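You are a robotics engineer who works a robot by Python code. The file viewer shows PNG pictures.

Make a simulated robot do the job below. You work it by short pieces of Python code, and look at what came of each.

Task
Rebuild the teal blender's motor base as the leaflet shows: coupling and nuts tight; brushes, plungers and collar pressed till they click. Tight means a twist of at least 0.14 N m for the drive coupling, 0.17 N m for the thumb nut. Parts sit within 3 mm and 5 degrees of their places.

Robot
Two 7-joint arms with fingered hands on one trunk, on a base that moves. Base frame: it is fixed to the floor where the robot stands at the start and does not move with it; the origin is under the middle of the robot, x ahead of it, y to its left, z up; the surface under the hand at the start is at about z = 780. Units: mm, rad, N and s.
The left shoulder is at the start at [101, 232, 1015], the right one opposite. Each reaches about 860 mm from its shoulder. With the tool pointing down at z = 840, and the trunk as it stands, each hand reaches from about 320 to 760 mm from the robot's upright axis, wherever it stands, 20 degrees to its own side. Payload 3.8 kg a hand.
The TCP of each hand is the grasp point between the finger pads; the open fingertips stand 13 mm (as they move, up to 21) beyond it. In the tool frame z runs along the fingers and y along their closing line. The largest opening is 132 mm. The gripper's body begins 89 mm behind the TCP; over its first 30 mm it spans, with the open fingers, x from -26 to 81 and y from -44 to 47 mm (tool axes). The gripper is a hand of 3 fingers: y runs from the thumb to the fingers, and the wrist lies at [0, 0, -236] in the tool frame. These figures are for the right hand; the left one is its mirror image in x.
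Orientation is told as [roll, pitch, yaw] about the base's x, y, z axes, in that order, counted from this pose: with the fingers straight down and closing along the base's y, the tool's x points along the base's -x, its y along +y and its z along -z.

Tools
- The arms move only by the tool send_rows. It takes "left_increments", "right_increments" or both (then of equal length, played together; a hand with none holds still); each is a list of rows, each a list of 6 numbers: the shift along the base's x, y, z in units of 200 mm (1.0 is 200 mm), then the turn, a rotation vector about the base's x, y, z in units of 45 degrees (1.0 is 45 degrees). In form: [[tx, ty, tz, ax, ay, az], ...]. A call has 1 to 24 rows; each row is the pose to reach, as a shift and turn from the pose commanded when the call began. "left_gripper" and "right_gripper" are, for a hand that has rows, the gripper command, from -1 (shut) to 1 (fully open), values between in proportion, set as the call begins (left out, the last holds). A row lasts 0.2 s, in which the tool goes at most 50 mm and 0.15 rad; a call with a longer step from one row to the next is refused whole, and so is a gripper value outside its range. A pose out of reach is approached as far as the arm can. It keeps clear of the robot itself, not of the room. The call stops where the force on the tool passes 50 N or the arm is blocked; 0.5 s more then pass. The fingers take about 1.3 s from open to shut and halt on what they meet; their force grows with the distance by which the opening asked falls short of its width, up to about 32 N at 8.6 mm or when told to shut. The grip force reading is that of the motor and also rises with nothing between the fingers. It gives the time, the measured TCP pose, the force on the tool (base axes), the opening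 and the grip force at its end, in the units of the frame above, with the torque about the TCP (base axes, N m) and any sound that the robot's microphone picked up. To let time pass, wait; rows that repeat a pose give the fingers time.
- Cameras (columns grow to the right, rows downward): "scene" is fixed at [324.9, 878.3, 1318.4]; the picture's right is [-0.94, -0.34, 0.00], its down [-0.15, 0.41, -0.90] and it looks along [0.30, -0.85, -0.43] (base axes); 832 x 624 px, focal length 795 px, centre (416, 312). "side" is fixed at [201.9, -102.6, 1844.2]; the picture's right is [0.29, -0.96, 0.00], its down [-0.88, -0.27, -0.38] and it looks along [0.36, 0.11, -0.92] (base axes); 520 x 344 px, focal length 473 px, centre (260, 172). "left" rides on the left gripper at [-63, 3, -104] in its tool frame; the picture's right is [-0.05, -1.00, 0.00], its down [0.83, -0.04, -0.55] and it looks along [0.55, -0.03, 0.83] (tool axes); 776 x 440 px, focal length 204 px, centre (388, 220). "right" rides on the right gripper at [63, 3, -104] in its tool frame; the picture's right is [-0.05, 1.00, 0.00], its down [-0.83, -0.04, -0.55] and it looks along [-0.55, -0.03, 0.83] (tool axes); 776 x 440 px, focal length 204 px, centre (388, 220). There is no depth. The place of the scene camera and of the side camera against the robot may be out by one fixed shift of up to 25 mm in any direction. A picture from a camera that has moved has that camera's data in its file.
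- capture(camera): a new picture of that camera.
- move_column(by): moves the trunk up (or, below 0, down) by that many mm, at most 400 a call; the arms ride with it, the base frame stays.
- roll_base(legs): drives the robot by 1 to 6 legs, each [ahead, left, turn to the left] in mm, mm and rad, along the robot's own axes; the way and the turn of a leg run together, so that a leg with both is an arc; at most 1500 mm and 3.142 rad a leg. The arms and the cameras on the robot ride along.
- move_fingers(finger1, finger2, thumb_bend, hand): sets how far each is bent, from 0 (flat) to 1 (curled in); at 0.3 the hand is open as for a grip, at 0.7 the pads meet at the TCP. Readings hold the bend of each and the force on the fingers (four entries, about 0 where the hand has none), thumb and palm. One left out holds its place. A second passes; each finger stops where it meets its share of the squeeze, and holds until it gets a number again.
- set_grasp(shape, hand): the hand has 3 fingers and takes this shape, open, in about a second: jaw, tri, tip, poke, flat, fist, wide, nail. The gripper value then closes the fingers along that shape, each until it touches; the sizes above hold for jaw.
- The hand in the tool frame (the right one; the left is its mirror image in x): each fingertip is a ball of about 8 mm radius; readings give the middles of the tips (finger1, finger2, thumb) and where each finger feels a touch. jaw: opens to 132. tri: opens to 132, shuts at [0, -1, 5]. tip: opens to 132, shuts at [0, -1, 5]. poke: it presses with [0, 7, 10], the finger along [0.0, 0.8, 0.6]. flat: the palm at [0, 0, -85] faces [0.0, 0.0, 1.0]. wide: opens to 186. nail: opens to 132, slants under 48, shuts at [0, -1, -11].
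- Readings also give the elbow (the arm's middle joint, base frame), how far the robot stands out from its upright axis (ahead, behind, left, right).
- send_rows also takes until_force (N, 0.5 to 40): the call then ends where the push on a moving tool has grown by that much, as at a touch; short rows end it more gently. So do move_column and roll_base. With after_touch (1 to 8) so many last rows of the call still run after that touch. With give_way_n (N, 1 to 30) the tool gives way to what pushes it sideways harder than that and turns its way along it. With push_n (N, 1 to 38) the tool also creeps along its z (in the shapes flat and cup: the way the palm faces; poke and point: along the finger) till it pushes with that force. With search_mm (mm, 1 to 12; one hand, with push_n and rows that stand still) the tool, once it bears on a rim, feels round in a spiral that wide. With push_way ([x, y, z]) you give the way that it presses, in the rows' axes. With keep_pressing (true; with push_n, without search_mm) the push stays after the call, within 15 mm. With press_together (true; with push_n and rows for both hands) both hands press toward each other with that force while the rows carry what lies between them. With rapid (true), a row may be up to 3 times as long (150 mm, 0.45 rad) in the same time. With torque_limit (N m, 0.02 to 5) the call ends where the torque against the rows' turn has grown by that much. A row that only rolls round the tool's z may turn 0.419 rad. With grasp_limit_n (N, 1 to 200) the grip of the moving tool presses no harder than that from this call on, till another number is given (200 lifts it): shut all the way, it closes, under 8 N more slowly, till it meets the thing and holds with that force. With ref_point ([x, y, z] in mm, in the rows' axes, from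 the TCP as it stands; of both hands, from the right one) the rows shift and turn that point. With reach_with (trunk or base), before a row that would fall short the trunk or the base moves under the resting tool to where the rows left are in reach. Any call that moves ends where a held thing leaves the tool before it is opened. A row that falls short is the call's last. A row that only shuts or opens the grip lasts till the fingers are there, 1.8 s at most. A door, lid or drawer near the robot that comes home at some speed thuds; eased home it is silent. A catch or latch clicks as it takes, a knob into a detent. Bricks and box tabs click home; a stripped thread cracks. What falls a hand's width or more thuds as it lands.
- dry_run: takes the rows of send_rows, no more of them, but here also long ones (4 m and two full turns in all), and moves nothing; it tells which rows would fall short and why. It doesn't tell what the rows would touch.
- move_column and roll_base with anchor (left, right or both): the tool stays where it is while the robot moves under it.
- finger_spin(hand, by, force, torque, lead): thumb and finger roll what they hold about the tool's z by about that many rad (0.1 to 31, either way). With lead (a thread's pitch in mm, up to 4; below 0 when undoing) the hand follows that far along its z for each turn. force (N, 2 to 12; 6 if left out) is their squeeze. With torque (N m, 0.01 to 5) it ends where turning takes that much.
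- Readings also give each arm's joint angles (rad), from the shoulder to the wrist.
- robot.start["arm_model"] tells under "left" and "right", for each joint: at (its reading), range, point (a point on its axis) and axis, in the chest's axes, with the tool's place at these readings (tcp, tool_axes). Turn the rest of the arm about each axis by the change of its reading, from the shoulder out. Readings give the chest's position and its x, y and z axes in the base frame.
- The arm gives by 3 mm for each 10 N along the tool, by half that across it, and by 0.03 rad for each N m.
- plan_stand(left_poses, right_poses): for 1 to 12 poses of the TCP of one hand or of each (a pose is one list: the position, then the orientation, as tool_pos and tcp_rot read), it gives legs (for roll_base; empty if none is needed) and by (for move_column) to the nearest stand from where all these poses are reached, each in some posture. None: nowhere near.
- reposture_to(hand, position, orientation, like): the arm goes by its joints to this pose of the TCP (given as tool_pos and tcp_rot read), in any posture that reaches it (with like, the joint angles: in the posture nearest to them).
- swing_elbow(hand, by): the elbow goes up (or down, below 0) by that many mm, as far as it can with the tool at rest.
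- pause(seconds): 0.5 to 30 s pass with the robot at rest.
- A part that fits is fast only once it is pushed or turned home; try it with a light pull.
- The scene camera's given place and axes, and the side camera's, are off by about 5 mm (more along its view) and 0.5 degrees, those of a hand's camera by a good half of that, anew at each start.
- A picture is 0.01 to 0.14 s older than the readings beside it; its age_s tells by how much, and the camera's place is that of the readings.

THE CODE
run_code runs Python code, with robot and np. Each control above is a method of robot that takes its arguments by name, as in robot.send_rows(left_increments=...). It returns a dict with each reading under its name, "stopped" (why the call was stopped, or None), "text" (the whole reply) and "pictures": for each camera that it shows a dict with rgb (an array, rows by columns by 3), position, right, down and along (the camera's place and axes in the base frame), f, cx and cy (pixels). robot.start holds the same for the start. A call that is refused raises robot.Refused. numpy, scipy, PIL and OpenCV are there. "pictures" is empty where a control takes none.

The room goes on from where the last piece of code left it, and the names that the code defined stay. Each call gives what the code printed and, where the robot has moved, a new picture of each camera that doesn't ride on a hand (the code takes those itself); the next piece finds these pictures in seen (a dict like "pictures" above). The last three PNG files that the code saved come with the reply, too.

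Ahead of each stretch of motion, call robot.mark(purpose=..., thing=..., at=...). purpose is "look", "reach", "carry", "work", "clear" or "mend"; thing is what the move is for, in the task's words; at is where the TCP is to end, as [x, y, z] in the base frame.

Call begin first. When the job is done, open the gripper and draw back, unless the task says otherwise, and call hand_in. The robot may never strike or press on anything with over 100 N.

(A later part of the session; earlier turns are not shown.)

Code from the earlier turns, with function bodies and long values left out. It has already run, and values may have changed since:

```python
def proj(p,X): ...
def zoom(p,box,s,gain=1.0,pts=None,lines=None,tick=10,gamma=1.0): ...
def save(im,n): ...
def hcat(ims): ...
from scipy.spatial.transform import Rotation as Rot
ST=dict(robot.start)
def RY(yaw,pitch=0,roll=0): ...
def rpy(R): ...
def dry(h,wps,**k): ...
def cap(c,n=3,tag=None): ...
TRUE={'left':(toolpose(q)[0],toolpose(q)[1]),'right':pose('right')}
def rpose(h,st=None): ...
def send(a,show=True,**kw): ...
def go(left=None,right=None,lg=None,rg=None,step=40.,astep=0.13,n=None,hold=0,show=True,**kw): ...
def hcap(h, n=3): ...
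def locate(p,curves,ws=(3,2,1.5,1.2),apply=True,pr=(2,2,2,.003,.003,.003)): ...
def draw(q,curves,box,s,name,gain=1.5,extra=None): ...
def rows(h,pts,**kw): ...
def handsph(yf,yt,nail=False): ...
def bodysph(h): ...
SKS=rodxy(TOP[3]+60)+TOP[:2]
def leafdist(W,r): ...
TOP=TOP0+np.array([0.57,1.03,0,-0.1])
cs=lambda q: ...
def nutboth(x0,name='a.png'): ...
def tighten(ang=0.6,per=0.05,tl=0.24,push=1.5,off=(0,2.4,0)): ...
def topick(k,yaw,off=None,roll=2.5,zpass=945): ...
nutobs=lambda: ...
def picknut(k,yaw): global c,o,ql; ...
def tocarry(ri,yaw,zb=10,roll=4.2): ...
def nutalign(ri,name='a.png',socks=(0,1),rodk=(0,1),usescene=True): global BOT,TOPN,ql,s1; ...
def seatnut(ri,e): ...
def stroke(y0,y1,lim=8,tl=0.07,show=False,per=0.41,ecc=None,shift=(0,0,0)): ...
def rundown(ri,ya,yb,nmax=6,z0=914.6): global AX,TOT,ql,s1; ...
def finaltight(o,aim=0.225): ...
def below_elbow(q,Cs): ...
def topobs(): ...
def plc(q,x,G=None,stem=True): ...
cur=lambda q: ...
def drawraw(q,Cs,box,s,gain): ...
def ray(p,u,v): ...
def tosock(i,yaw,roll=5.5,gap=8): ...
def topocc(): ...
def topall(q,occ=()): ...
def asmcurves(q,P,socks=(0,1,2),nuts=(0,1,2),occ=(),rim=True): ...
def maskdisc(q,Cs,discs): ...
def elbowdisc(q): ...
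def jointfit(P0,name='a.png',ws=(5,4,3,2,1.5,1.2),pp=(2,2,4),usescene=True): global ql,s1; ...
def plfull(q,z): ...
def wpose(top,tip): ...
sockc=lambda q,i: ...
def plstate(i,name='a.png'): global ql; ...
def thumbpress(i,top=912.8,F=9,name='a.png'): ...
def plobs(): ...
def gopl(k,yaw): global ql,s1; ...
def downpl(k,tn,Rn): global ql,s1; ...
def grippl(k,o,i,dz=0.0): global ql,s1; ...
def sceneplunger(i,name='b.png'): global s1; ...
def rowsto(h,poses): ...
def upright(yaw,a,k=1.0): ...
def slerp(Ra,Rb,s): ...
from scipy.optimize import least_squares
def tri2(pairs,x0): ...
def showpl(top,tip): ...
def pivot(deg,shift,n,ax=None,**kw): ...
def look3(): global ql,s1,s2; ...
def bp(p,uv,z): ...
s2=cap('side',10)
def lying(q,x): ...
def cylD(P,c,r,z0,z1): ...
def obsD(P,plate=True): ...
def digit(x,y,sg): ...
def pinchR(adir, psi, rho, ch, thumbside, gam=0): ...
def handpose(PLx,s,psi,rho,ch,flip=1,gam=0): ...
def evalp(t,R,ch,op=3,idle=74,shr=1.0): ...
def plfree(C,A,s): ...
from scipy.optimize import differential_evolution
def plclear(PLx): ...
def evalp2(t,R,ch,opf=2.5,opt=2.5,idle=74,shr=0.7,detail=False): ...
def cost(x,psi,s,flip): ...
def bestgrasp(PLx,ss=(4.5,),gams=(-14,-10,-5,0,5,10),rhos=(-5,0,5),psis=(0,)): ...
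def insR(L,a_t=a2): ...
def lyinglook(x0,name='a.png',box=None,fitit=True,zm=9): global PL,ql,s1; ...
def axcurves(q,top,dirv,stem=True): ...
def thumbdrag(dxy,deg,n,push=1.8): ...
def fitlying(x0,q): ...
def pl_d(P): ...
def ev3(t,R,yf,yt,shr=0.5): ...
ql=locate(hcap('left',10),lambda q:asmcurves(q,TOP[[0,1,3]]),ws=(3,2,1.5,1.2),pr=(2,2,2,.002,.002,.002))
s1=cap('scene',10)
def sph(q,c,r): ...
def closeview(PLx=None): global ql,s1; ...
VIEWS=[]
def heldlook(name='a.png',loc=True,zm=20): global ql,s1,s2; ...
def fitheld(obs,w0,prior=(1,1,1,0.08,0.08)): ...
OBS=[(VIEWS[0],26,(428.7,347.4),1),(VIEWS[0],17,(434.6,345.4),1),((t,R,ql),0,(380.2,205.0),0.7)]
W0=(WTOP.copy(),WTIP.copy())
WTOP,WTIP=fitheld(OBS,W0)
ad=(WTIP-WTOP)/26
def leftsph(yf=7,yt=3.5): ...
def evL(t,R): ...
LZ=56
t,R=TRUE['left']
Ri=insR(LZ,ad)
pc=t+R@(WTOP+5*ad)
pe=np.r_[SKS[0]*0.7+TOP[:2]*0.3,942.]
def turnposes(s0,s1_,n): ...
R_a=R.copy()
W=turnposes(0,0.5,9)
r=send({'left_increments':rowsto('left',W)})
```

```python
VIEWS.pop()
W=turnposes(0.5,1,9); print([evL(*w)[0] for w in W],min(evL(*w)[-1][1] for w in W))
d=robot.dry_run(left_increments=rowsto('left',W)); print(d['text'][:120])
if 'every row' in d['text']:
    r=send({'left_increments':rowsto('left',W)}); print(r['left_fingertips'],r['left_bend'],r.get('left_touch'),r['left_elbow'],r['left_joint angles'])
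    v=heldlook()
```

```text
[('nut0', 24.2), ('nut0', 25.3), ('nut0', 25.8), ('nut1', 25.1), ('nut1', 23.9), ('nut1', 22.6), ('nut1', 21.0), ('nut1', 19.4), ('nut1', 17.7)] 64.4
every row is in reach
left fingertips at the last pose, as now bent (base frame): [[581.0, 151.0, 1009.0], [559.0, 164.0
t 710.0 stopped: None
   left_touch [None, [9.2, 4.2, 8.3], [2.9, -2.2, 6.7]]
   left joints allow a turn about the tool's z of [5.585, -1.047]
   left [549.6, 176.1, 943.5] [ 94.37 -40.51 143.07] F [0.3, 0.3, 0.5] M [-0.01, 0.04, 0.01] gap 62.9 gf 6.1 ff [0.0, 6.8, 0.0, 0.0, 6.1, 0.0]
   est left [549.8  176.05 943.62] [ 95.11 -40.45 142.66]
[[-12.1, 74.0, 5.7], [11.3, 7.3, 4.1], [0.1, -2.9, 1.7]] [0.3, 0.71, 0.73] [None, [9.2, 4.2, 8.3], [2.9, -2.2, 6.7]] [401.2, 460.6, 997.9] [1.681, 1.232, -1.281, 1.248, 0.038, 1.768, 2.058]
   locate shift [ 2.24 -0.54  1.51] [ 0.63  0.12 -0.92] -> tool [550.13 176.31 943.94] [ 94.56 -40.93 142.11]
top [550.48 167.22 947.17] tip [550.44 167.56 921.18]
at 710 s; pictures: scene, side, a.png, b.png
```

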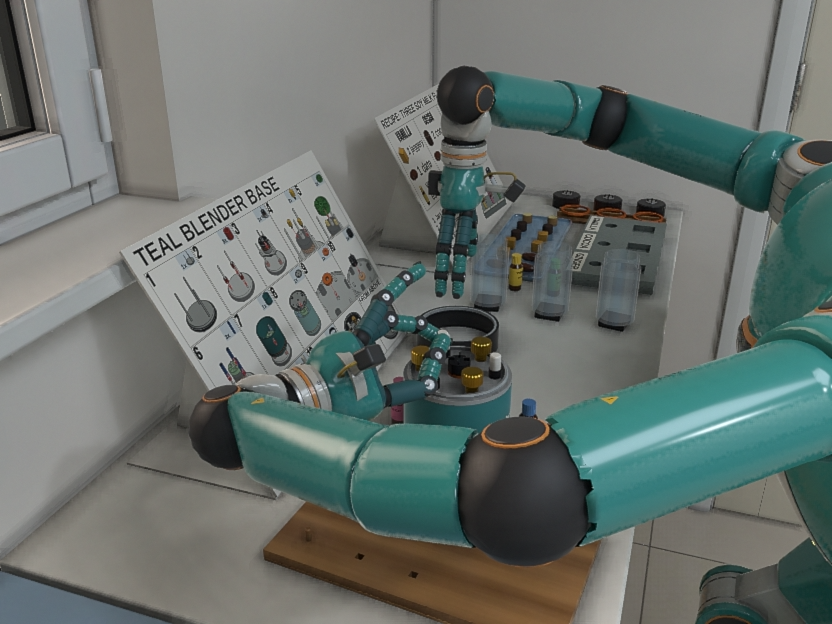

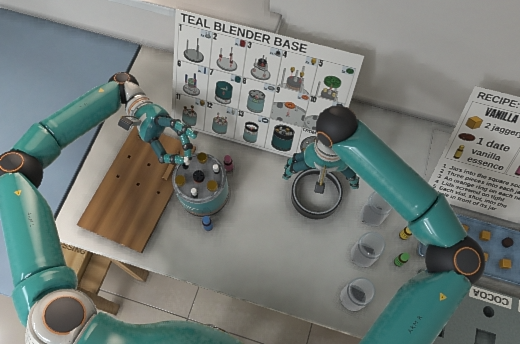

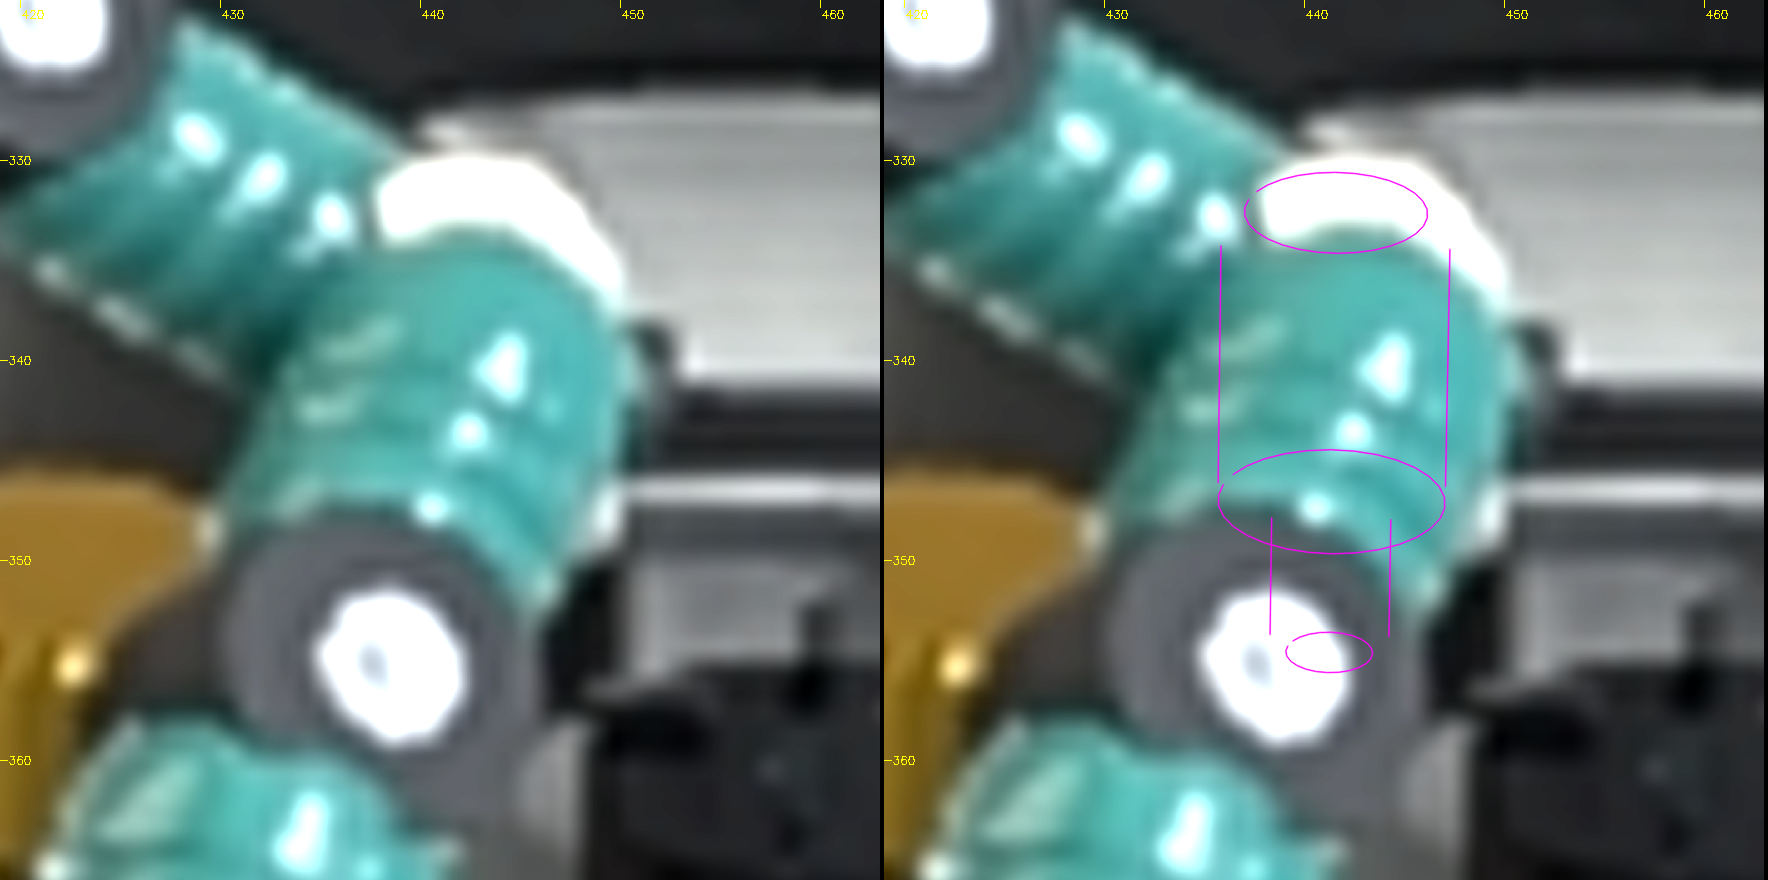

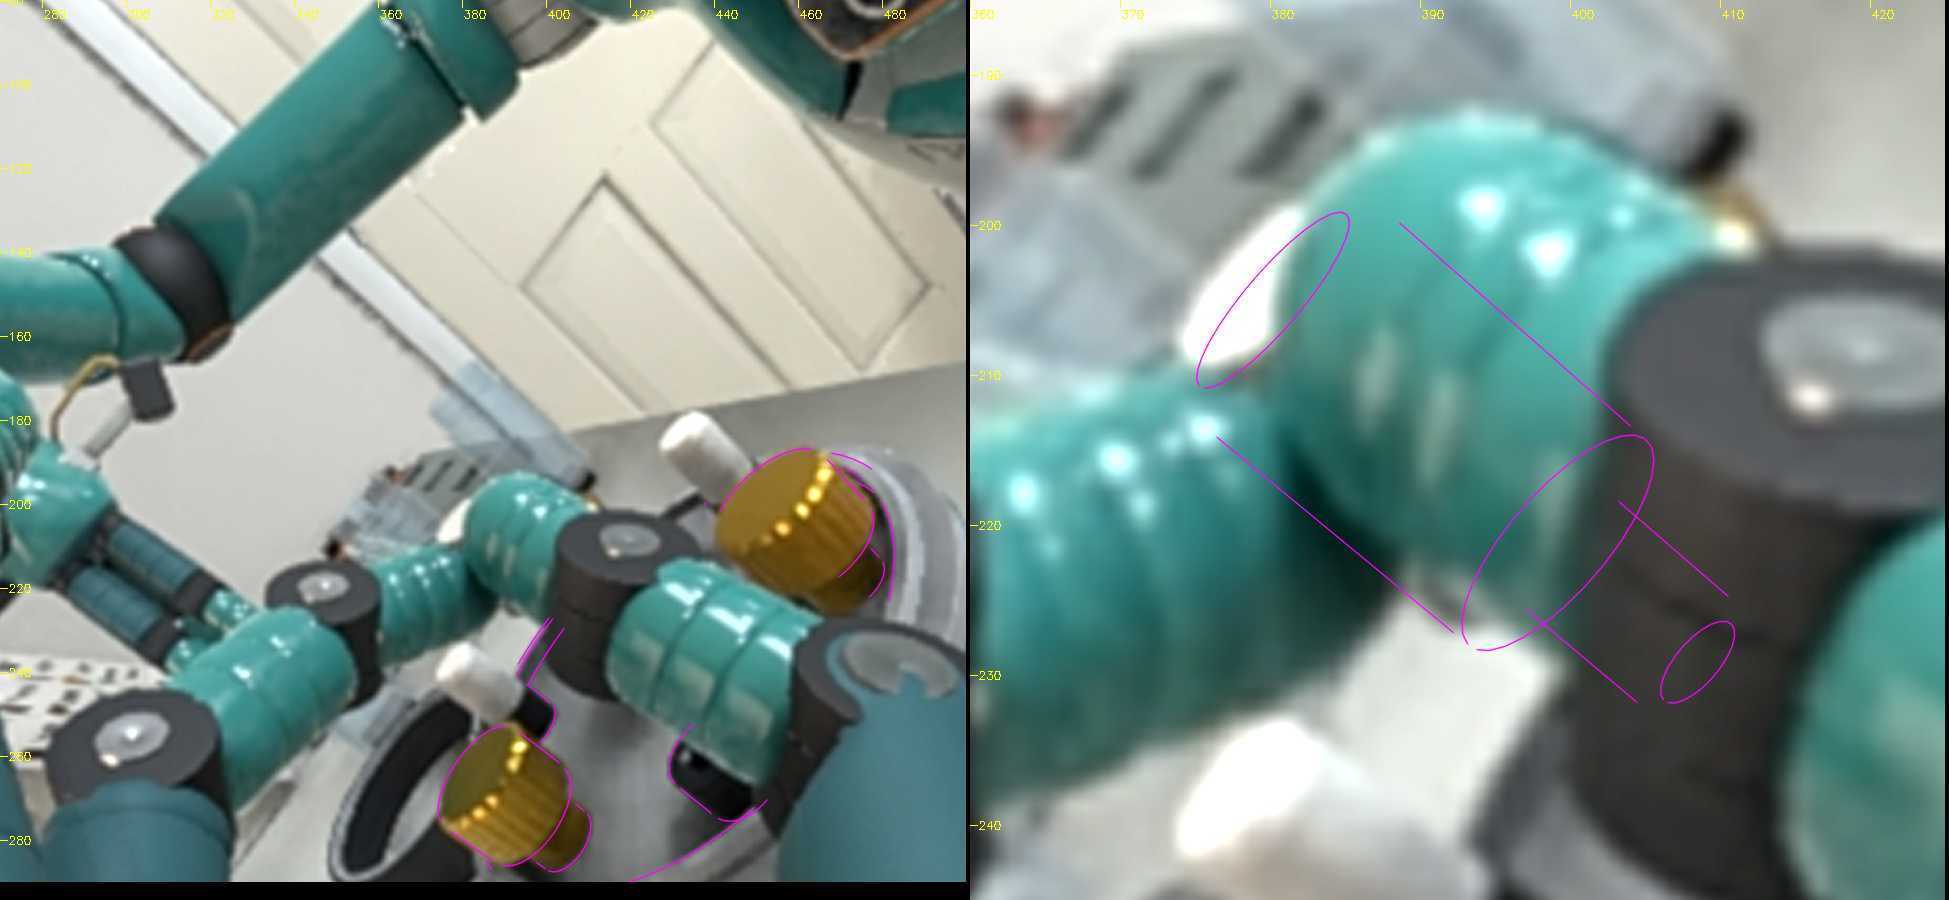

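```python
VIEWS.append(v)
qr=hcap('right',2); tr,Rr=TRUE['right']; print(tr,np.degrees(rpy(Rr)),rpose('right')[0])
CP=Rr.T@(qr['position']-tr); CA=np.c_[Rr.T@qr['right'],Rr.T@qr['down'],Rr.T@qr['along']]; print(CP,CA.T)
tl,Rl=TRUE['left']; SL=leftsph(); PLf=[SL[:,:3]@Rl.T+tl, SL[:,:3]@Rl.T+np.r_[SKS[0],891]-Rl@WTIP]
el=np.array(ST['left_elbow']); wr=tl+Rl@np.array([0,0,-236.]); sh=np.array([171,232,1015.])
ARM=np.vstack([np.c_[np.linspace(a,b,12),np.full(12,58)] for a,b in((sh,el),(el,wr))])
LS=np.vstack([np.c_[P,SL[:,3]] for P in PLf]+[ARM])
def rsph(y): return np.vstack([handsph(y,y),bodysph('right')])
BOT={'blue':(np.array([465,103,841.5]),11),'pink':(np.array([621.5,104,840.]),11),'j1':(np.array([400,-260,895.]),35),'j2':(np.array([505,-260,895.]),35),'j3':(np.array([602,-255,895.]),35),'collar':(np.array([614,-118,816.]),60)}
def evR(t,R,y=8):
    S=rsph(y); P=S[:,:3]@R.T+t; o={k:float((v-S[:,3]).min()) for k,v in obsD(P).items()}
    for k,(c,r_) in BOT.items(): o[k]=float((cylD(P,c,r_,700,c[2])-S[:,3]).min())
    o['left']=float((np.linalg.norm(P[:,None]-LS[None,:,:3],axis=2)-S[:,3:4]-LS[None,:,3]).min()); o['table']=float((P[:,2]-S[:,3]).min()-780); o['leaf']=float(leafdist(P,S[:,3]).min())
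    k=min(o,key=o.get); return o[k],k,P,S[:,3]
def segclear(a,b,P,rad):
    d=b-a; s=np.clip((P-a)@d/(d@d),0,1); return (np.linalg.norm(P-a-s[:,None]*d,axis=1)-rad).min()
rng=np.random.default_rng(0); cand=[]; M=np.r_[SKS[0],898]
for i in range(9000):
    az=rng.uniform(212,232); elv=rng.uniform(27,42); D=rng.uniform(95,150); yaw,pit,rol=rng.uniform(-30,120),rng.uniform(-50,50),rng.uniform(-10,60)
    c=M+D*np.array([np.cos(np.radians(az))*np.cos(np.radians(elv)),np.sin(np.radians(az))*np.cos(np.radians(elv)),np.sin(np.radians(elv))])
    R=Rot.from_euler('xy',[rol,pit],degrees=True).as_matrix()@RY(yaw); t=c-R@CP; ok=True
    for p in(M,M+[0,0,45]):
        v_=CA.T@(R.T@(p-c))
        if v_[2]<10 or abs(v_[0]/v_[2])>1.3 or abs(v_[1]/v_[2])>0.85: ok=False
    if not ok: continue
    cl,k,P,rad=evR(t,R)
    if cl<16: continue
    vis=min(segclear(c,p,P[:93],rad[:93]) for p in(M,M+[0,0,20],M+[0,0,45]))
    if vis<10: continue
    v_=CA.T@(R.T@(M-c)); ang=np.degrees(Rot.from_matrix(R@Rr.T).magnitude())
    cand.append((v_[2]+0.35*ang+0.6*(az-212),round(v_[2]),round(D),round(az),round(elv),round(ang),round(cl),k,round(vis),t.round(),np.degrees(rpy(R)).round(),(t+R@np.array([0,0,-236.])).round()))
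cand.sort(key=lambda c:c[0]); print(len(cand))
for c in cand[:14]: print(c[1:])
```

```text
[ 613.36 -118.48  900.28] [-0.02 -0.05  4.88] [ 611.8 -118.   901.7]
[  60.89    4.09 -104.82] [[-0.06  1.    0.  ]
 [-0.83 -0.05 -0.56]
 [-0.56 -0.03  0.83]]
224
(60, 103, 212, 39, 87, 17, 'left', 28, array([498., 253., 934.]), array([ 14., -45.,  74.]), array([ 508.,   81., 1095.]))
(68, 117, 216, 38, 92, 26, 'left', 33, array([485., 242., 944.]), array([  9., -47.,  82.]), array([ 496.,   67., 1101.]))
(73, 121, 212, 31, 88, 20, 'left', 26, array([492., 241., 953.]), array([ 18., -56.,  65.]), array([ 477.,   43., 1080.]))
(65, 104, 225, 31, 99, 17, 'p1', 27, array([497., 236., 944.]), array([ -3., -56.,  92.]), array([ 493.,   41., 1076.]))
(78, 122, 214, 34, 83, 21, 'left', 29, array([524., 231., 974.]), array([ 24., -62.,  46.]), array([ 459.,   28., 1076.]))
(76, 115, 214, 41, 91, 23, 'left', 36, array([499., 243., 932.]), array([ -8., -39.,  91.]), array([ 469.,   94., 1113.]))
(72, 111, 217, 34, 98, 23, 'left', 36, array([488., 239., 923.]), array([-13., -40., 100.]), array([ 463.,   82., 1098.]))
(68, 103, 224, 34, 97, 20, 'p1', 28, array([504., 239., 938.]), array([ -9., -51.,  95.]), array([ 482.,   56., 1085.]))
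(80, 130, 213, 36, 83, 19, 'left', 23, array([476., 238., 943.]), array([ 25., -42.,  65.]), array([ 506.,   67., 1103.]))
(74, 113, 216, 34, 95, 17, 'left', 32, array([481., 234., 913.]), array([ -5., -36.,  96.]), array([ 476.,   95., 1104.]))
(73, 123, 220, 35, 92, 23, 'left', 29, array([480., 234., 949.]), array([ 16., -49.,  77.]), array([ 505.,   51., 1096.]))
(73, 104, 220, 35, 92, 20, 'left', 27, array([520., 240., 942.]), array([-16., -51.,  91.]), array([ 460.,   62., 1085.]))
(80, 126, 216, 39, 82, 20, 'left', 25, array([502., 238., 961.]), array([ 25., -49.,  58.]), array([ 499.,   47., 1100.]))
(84, 140, 212, 39, 80, 25, 'left', 25, array([489., 238., 972.]), array([ 39., -46.,  46.]), array([ 507.,   40., 1099.]))
at 710 s; pictures: none, as the robot has not moved
```

```python
cand=[]
for i in range(16000):
    az=rng.uniform(212,245); elv=rng.uniform(27,42); D=rng.uniform(105,165); yaw,pit,rol=rng.uniform(-20,120),rng.uniform(-50,40),rng.uniform(-10,60)
    c=M+D*np.array([np.cos(np.radians(az))*np.cos(np.radians(elv)),np.sin(np.radians(az))*np.cos(np.radians(elv)),np.sin(np.radians(elv))])
    R=Rot.from_euler('xy',[rol,pit],degrees=True).as_matrix()@RY(yaw); t=c-R@CP; ok=True
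    for p in(M,M+[0,0,45],np.r_[TOP[:2],895]):
        v_=CA.T@(R.T@(p-c))
        if v_[2]<10 or abs(v_[0]/v_[2])>1.4 or abs(v_[1]/v_[2])>0.9: ok=False
    if not ok: continue
    cl,k,P,rad=evR(t,R)
    if cl<(35 if k=='left' else 24): continue
    vis=min(segclear(c,p,P[:93],rad[:93]) for p in(M,M+[0,0,20],M+[0,0,45]))
    if vis<10: continue
    v_=CA.T@(R.T@(M-c)); ang=np.degrees(Rot.from_matrix(R@Rr.T).magnitude())
    dl=float((np.linalg.norm(P[:,None]-LS[None,:,:3],axis=2)-rad[:,None]-LS[None,:,3]).min())
    if dl<35: continue
    cand.append((v_[2]+0.4*ang+0.5*(az-212)-0.3*min(dl,60),round(v_[2]),round(D),round(az),round(elv),round(ang),round(cl),k,round(dl),round(vis),t.round(),np.degrees(rpy(R)).round(),(t+R@np.array([0,0,-236.])).round(),t,R))
cand.sort(key=lambda c:c[0]); print(len(cand))
for c in cand[:12]: print(c[1:-2])
```

```text
18
(101, 161, 217, 35, 45, 25, 'p2', 40, 28, array([557.,  65., 943.]), array([  7., -37., -22.]), array([ 415.,   91., 1130.]))
(113, 160, 212, 31, 89, 28, 'nut1', 41, 28, array([447., 202., 908.]), array([ -4., -23.,  92.]), array([ 434.,  111., 1125.]))
(103, 159, 228, 41, 95, 34, 'nut1', 36, 24, array([438., 182., 934.]), array([ 20., -22.,  92.]), array([ 523.,  102., 1139.]))
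(107, 160, 222, 35, 99, 37, 'nut1', 45, 33, array([441., 191., 924.]), array([ -0., -27., 102.]), array([ 462.,   88., 1135.]))
(112, 157, 212, 39, 102, 26, 'nut1', 43, 38, array([448., 186., 900.]), array([ -8.,  -6., 107.]), array([ 424.,  153., 1132.]))
(109, 159, 229, 32, 99, 26, 'nut1', 37, 23, array([441., 175., 918.]), array([  8., -27.,  98.]), array([ 490.,   76., 1126.]))
(117, 161, 216, 34, 112, 28, 'plate', 53, 43, array([451., 186., 902.]), array([-21.,  -9., 117.]), array([ 389.,  116., 1119.]))
(122, 163, 217, 32, 88, 30, 'nut1', 36, 24, array([457., 201., 925.]), array([ -4., -31.,  89.]), array([ 439.,   81., 1127.]))
(110, 164, 236, 32, 104, 38, 'left', 38, 25, array([442., 170., 938.]), array([ 11., -37., 100.]), array([ 510.,   41., 1124.]))
(115, 160, 227, 34, 100, 26, 'nut1', 36, 26, array([448., 179., 917.]), array([ -1., -24., 103.]), array([ 466.,   83., 1132.]))
(120, 163, 224, 28, 97, 36, 'nut1', 41, 28, array([457., 194., 936.]), array([-11., -41.,  99.]), array([ 436.,   38., 1112.]))
(111, 164, 234, 39, 106, 35, 'nut1', 39, 29, array([442., 166., 929.]), array([  7., -24., 107.]), array([ 499.,   84., 1144.]))
at 710 s; pictures: none, as the robot has not moved
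```

```python
def scoreR(x,det=False):
    t=x[:3]; R=RY(x[5],x[4],x[3]); c=t+R@CP; cl,k,P,rad=evR(t,R)
    dl=float((np.linalg.norm(P[:,None]-LS[None,:,:3],axis=2)-rad[:,None]-LS[None,:,3]).min())
    vs=[CA.T@(R.T@(p-c)) for p in(M,M+[0,0,45],np.r_[TOP[:2],895])]; fov=max(max(abs(v[0]/v[2])/1.45,abs(v[1]/v[2])/0.9) for v in vs)
    vis=min(segclear(c,p,P[:93],rad[:93]) for p in(M,M+[0,0,20],M+[0,0,45])); d=c-M; az=np.degrees(np.arctan2(d[1],d[0]))%360; elv=np.degrees(np.arcsin(d[2]/np.linalg.norm(d))); ang=np.degrees(Rot.from_matrix(R@Rr.T).magnitude())
    if det: return dict(cl=cl,k=k,dl=dl,fov=fov,vis=vis,az=az,el=elv,D=np.linalg.norm(d),depth=vs[0][2],ang=ang,cam=c.round())
    return 0.6*vs[0][2]+0.4*np.linalg.norm(d)+0.4*ang+0.8*max(0,az-218)+2*max(0,211-az)+5*max(0,20-cl)+5*max(0,33-dl)+300*max(0,fov-1)+3*max(0,12-vis)+3*max(0,28-elv)+1.5*max(0,elv-38)
o=differential_evolution(scoreR,[(520,600),(30,100),(915,980),(-15,30),(-60,-10),(-40,20)],seed=2,maxiter=40,popsize=10,polish=False); xr=o.x; print(xr.round(1),scoreR(xr,True))
tV=xr[:3].copy(); RV=RY(xr[5],xr[4],xr[3])
WR=[(np.array([610,-105,950.]),slerp(Rr,RV,0.2)),(np.array([590,-20,962.]),slerp(Rr,RV,0.6)),(tV,RV)]
P_=[(tr,Rr)]+WR
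for (a,Ra),(b,Rb),y in zip(P_[:-1],P_[1:],(74,45,8)):
    print([(round(e[0]),e[1]) for e in [evR(a+(b-a)*s,slerp(Ra,Rb,s),y) for s in np.linspace(0,1,5)]])
d=dry('right',WR)
```

```text
[562.8  65.1 945.5   0.7 -51.5 -22.3] {'cl': 21.63466598058588, 'k': 'p2', 'dl': 33.046154440929854, 'fov': np.float64(0.9996028162039672), 'vis': np.float64(26.497672317664843), 'az': np.float64(212.4449531265933), 'el': np.float64(28.25382609763109), 'D': np.float64(137.46008809222687), 'depth': np.float64(72.31431913571546), 'ang': np.float64(57.65196942801611), 'cam': array([453., 113., 963.])}
[(22, 'j3'), (27, 'j3'), (36, 'j3'), (47, 'j3'), (59, 'j3')]
[(79, 'j3'), (98, 'j3'), (114, 'plate'), (97, 'p2'), (79, 'p2')]
[(95, 'p2'), (74, 'p2'), (55, 'p2'), (37, 'p2'), (22, 'p2')]
10 every row is in reach
right fingertips at the last pose, as now bent (base frame): [[586.0, 136.0, 935.0], [600.0, 130.0, 954.0], [536.0, -5.0, 944.0]]
at 710 s; pictures: scene, side
```

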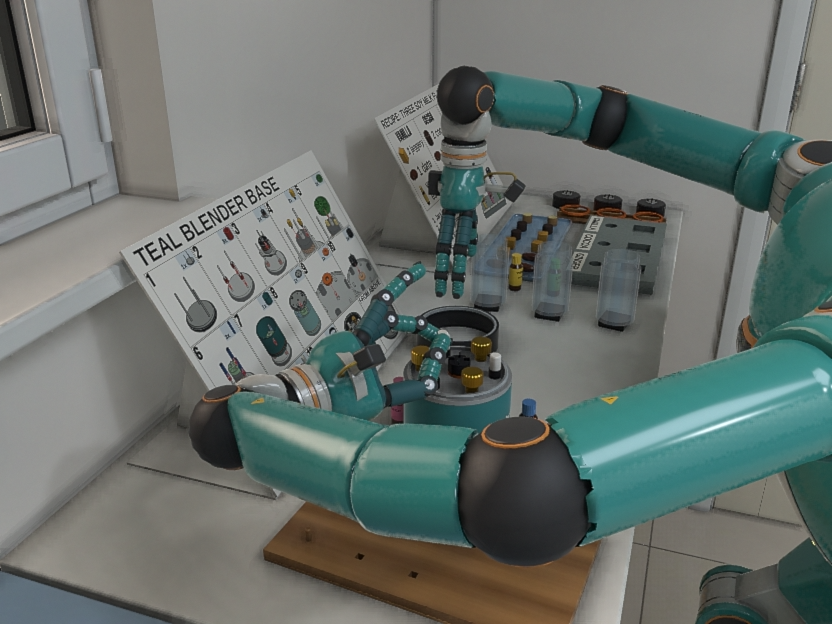

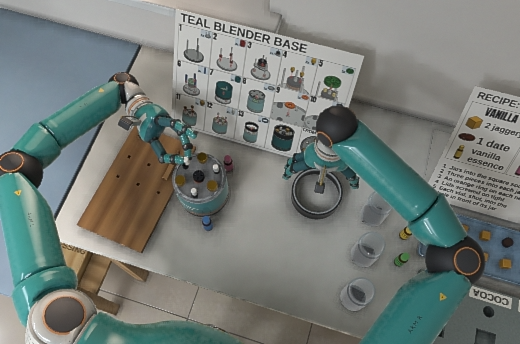

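```python
xr=np.array([561,63,947.,0.5,-47,-21]); print(scoreR(xr,True)); tV=xr[:3].copy(); RV=RY(xr[5],xr[4],xr[3])
xm=np.array([607,22,950.,0.,-22,8]); print(scoreR(xm,True)); tM=xm[:3].copy(); RM=RY(xm[5],xm[4],xm[3])
WR=[(np.array([612,-100,945.]),slerp(Rr,RM,0.3)),(tM,RM)]
d=dry('right',WR,step=25.)
if 'every row' in d['text']:
    robot.mark(purpose='look',thing='plunger',at=[float(v) for v in tV])
    r=go(right=WR,rg=6,step=22,hold=1); print(r['left_fingertips'],r['left_bend'],r.get('left_touch'),r['left_tool_pos'])
def rlook(name='a.png',zm=11):
    global qr,ql,s1
    q=hcap('right',8); qr=locate(q,lambda q:asmcurves(q,TOP[[0,1,3]]),ws=(6,5,4,3,2,1.5,1.2),pr=(3,3,3,.004,.004,.004))
    ql=locate(hcap('left',6),lambda q:asmcurves(q,TOP[[0,1,3]]),ws=(4,3,2,1.5,1.2),pr=(2,2,2,.002,.002,.002)); s1=cap('scene',8)
    t,R=TRUE['left']; top,tip=t+R@WTOP,t+R@WTIP; print('top',top,'tip',tip,'sock',SKS[0])
    U=proj(qr,np.array([top,np.r_[SKS[0],887]])); c=U.mean(0); h=np.abs(U[0]-U[1]).max()/2+22; bx=(c[0]-h,c[1]-h,c[0]+h,c[1]+h); z=960/(2*h)
    save(hcat([zoom(qr,bx,z,1.5),drawraw(qr,axcurves(qr,top,tip-top)+sockc(qr,0),bx,z,1.5)]),name)
    u=proj(qr,np.r_[TOP[:2],900]); save(draw(qr,asmcurves(qr,TOP[[0,1,3]]),(u[0]-170,u[1]-130,u[0]+170,u[1]+110),4,None,1.3),'b.png')
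    return t.copy(),R.copy(),qr
v=rlook(); VIEWS.append(v)
```

```text
{'cl': 25.203399159141778, 'k': 'p2', 'dl': 37.29831623632501, 'fov': np.float64(0.9805325112283052), 'vis': np.float64(27.57321477288128), 'az': np.float64(214.12014807663638), 'el': np.float64(31.342147591778332), 'D': np.float64(146.07781933205806), 'depth': np.float64(79.633368788904), 'ang': np.float64(53.15312993725566), 'cam': array([452., 108., 974.])}
{'cl': 66.2811850859687, 'k': 'p2', 'dl': 72.89522100655608, 'fov': np.float64(1.1605152462682813), 'vis': np.float64(30.12974336702481), 'az': np.float64(255.30491726482092), 'el': np.float64(36.438495296896356), 'D': np.float64(212.78043655829498), 'depth': np.float64(120.0167477117333), 'ang': np.float64(22.168490109960825), 'cam': array([ 512.,   13., 1024.])}
9 every row is in reach
right fingertips at the last pose, as now bent (base frame): [[587.0, 95.0, 943.0], [609.0, 98.0, 952.0], [617.0, -52.0, 948.0]]
t 712.7 stopped: None
   left_touch [None, [9.3, 4.9, 7.6], [2.8, -1.9, 6.2]]
   right joints allow a turn about the tool's z of [3.316, -2.793]
   right [605.3, 23.6, 951.7] [  0.06 -21.89   7.85] F [0.8, -0.1, 0.0] M [0.0, -0.03, 0.02] gap 5.5 gf 0.1 ff [0.0, 0.0, 0.0, 0.0, 0.0, 0.1]
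   est right [606.45  22.52 950.55] [  0.02 -21.96   7.95]
[[-12.1, 74.0, 5.7], [11.3, 7.3, 4.1], [0.1, -2.9, 1.7]] [0.3, 0.71, 0.73] [None, [9.3, 4.9, 7.6], [2.8, -1.9, 6.2]] [549.5, 175.8, 943.3]
   locate shift [-1.46  1.94  2.19] [-0.1   0.42 -0.26] -> tool [604.49  23.89 952.02] [ -0.02 -21.53   7.71]
   locate shift [-0.   -0.37  0.11] [ 0.08  0.07 -0.01] -> tool [550.07 176.01 943.92] [ 94.53 -41.03 142.12]
top [550.42 166.91 947.14] tip [550.34 167.29 921.15] sock [555.06 178.31]
at 713 s; pictures: scene, side, a.png, b.png
```

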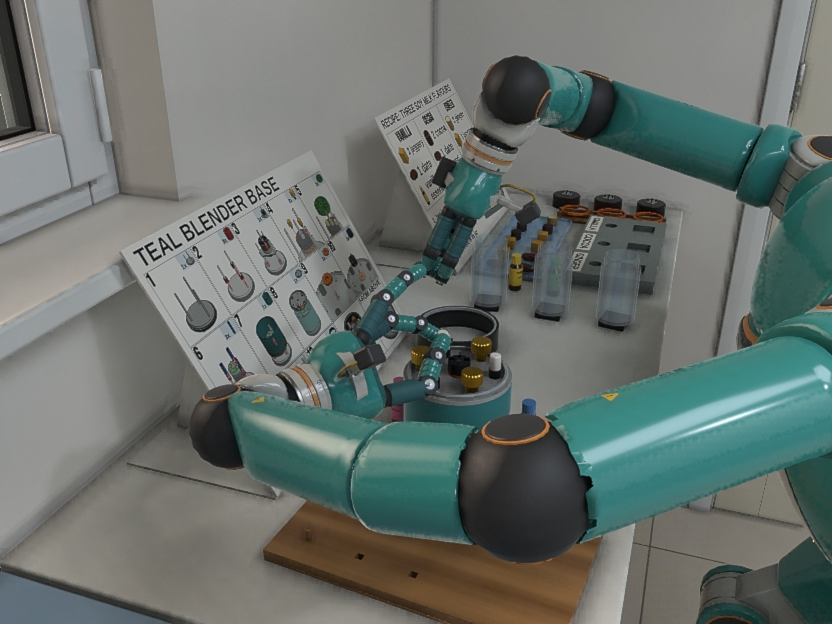

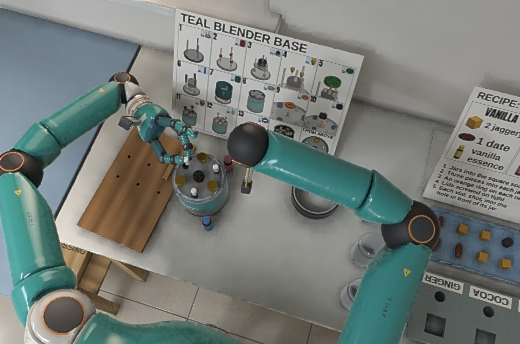

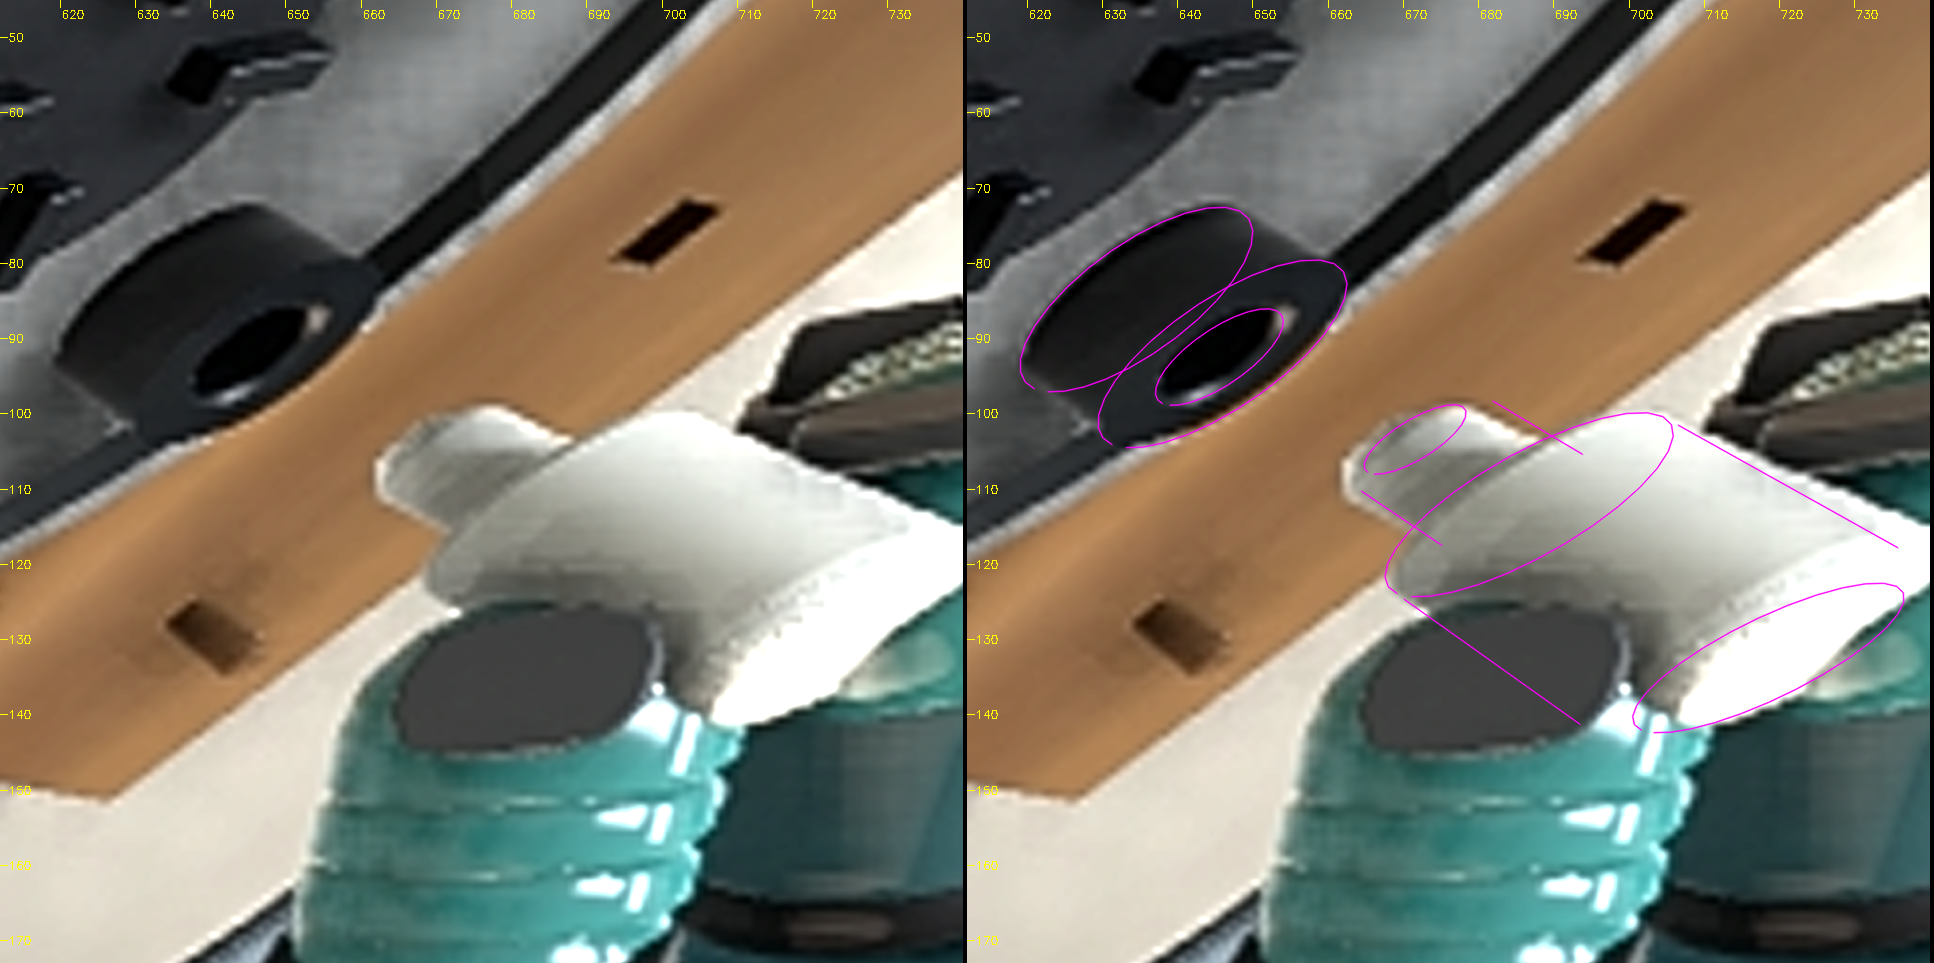

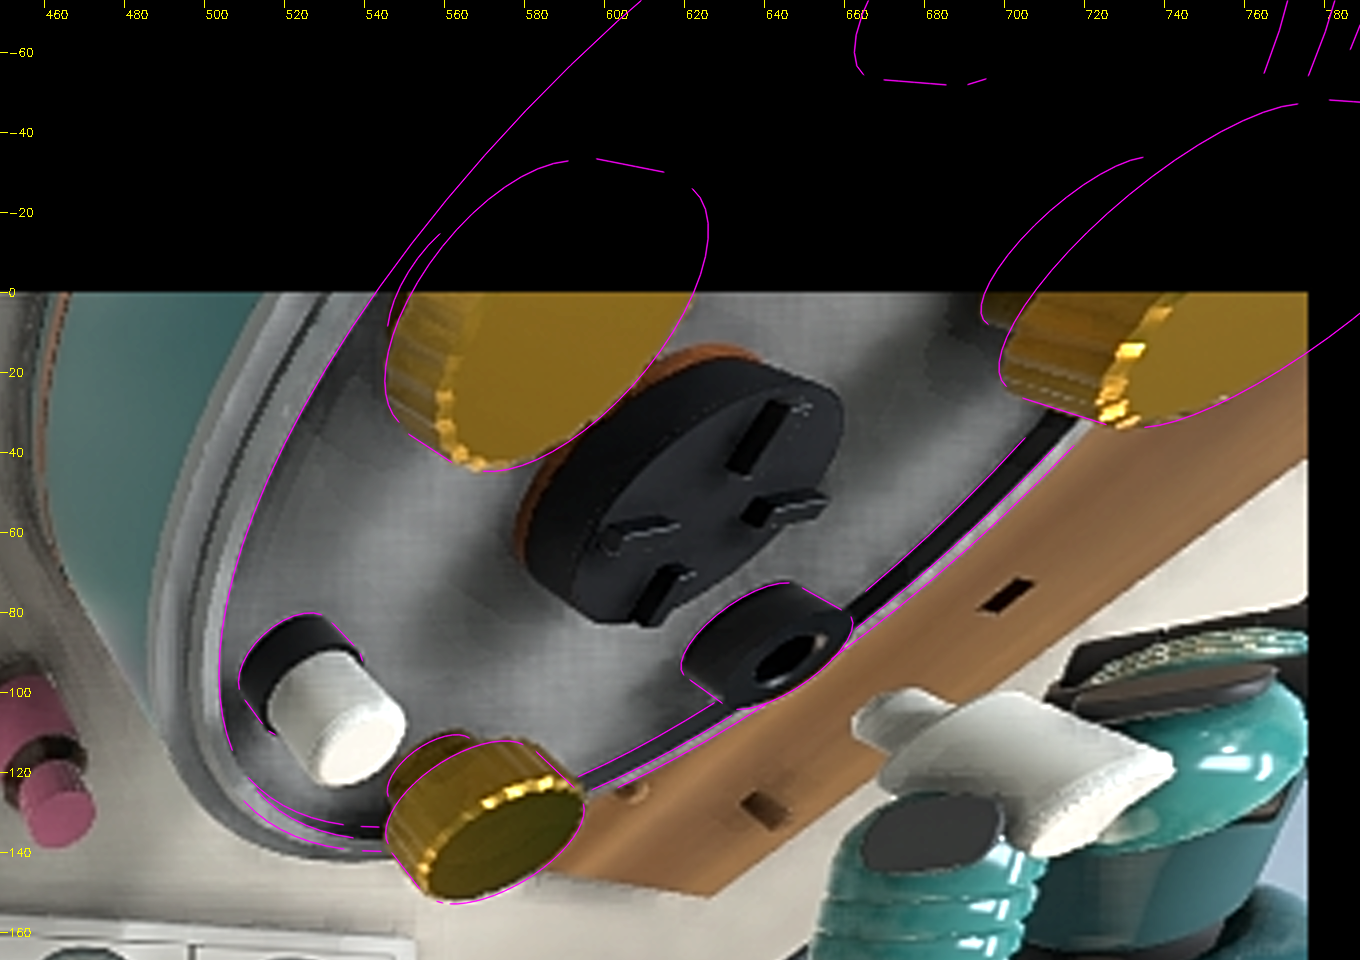

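```python
QV1=qr
t,R=TRUE['right']
print([(round(e[0]),e[1]) for e in [evR(t+(tV-t)*s,slerp(R,RV,s),11) for s in np.linspace(0,1,6)]])
r=go(right=[(tV,RV)],step=12,astep=0.1,hold=1); print(r['left_fingertips'],r.get('left_touch'),r['left_tool_pos'])
v=rlook(); QV2=qr; VIEWS.append(v)
```

```text
[(64, 'p2'), (54, 'p2'), (44, 'p2'), (36, 'p2'), (29, 'p2'), (24, 'p2')]
t 714.9 stopped: None
   left_touch [None, [9.2, 4.9, 7.7], [2.3, -2.3, 6.1]]
   right joints allow a turn about the tool's z of [2.269, -3.665]
   right [562.5, 62.1, 947.6] [  0.69 -47.38 -21.14] F [0.5, 0.4, -0.5] M [-0.04, -0.02, -0.02] gap 6.5 gf 0.1 ff [0.0, 0.0, 0.1, 0.0, 0.1, 0.0]
   est right [561.34  62.8  947.13] [  0.54 -47.09 -21.03]
[[-12.1, 74.0, 5.7], [11.3, 7.3, 4.1], [0.1, -2.9, 1.7]] [None, [9.2, 4.9, 7.7], [2.3, -2.3, 6.1]] [549.7, 175.8, 943.4]
   locate shift [ 1.91 -0.66 -0.69] [0.37 0.23 0.39] -> tool [563.44  63.04 945.71] [  0.93 -46.74 -20.93]
   locate shift [ 0.37 -0.04  0.08] [ 0.04  0.05 -0.04] -> tool [550.34 176.02 943.94] [ 94.53 -41.09 142.08]
top [550.68 166.92 947.16] tip [550.59 167.32 921.17] sock [555.06 178.31]
at 715 s; pictures: scene, side, a.png, b.png
```

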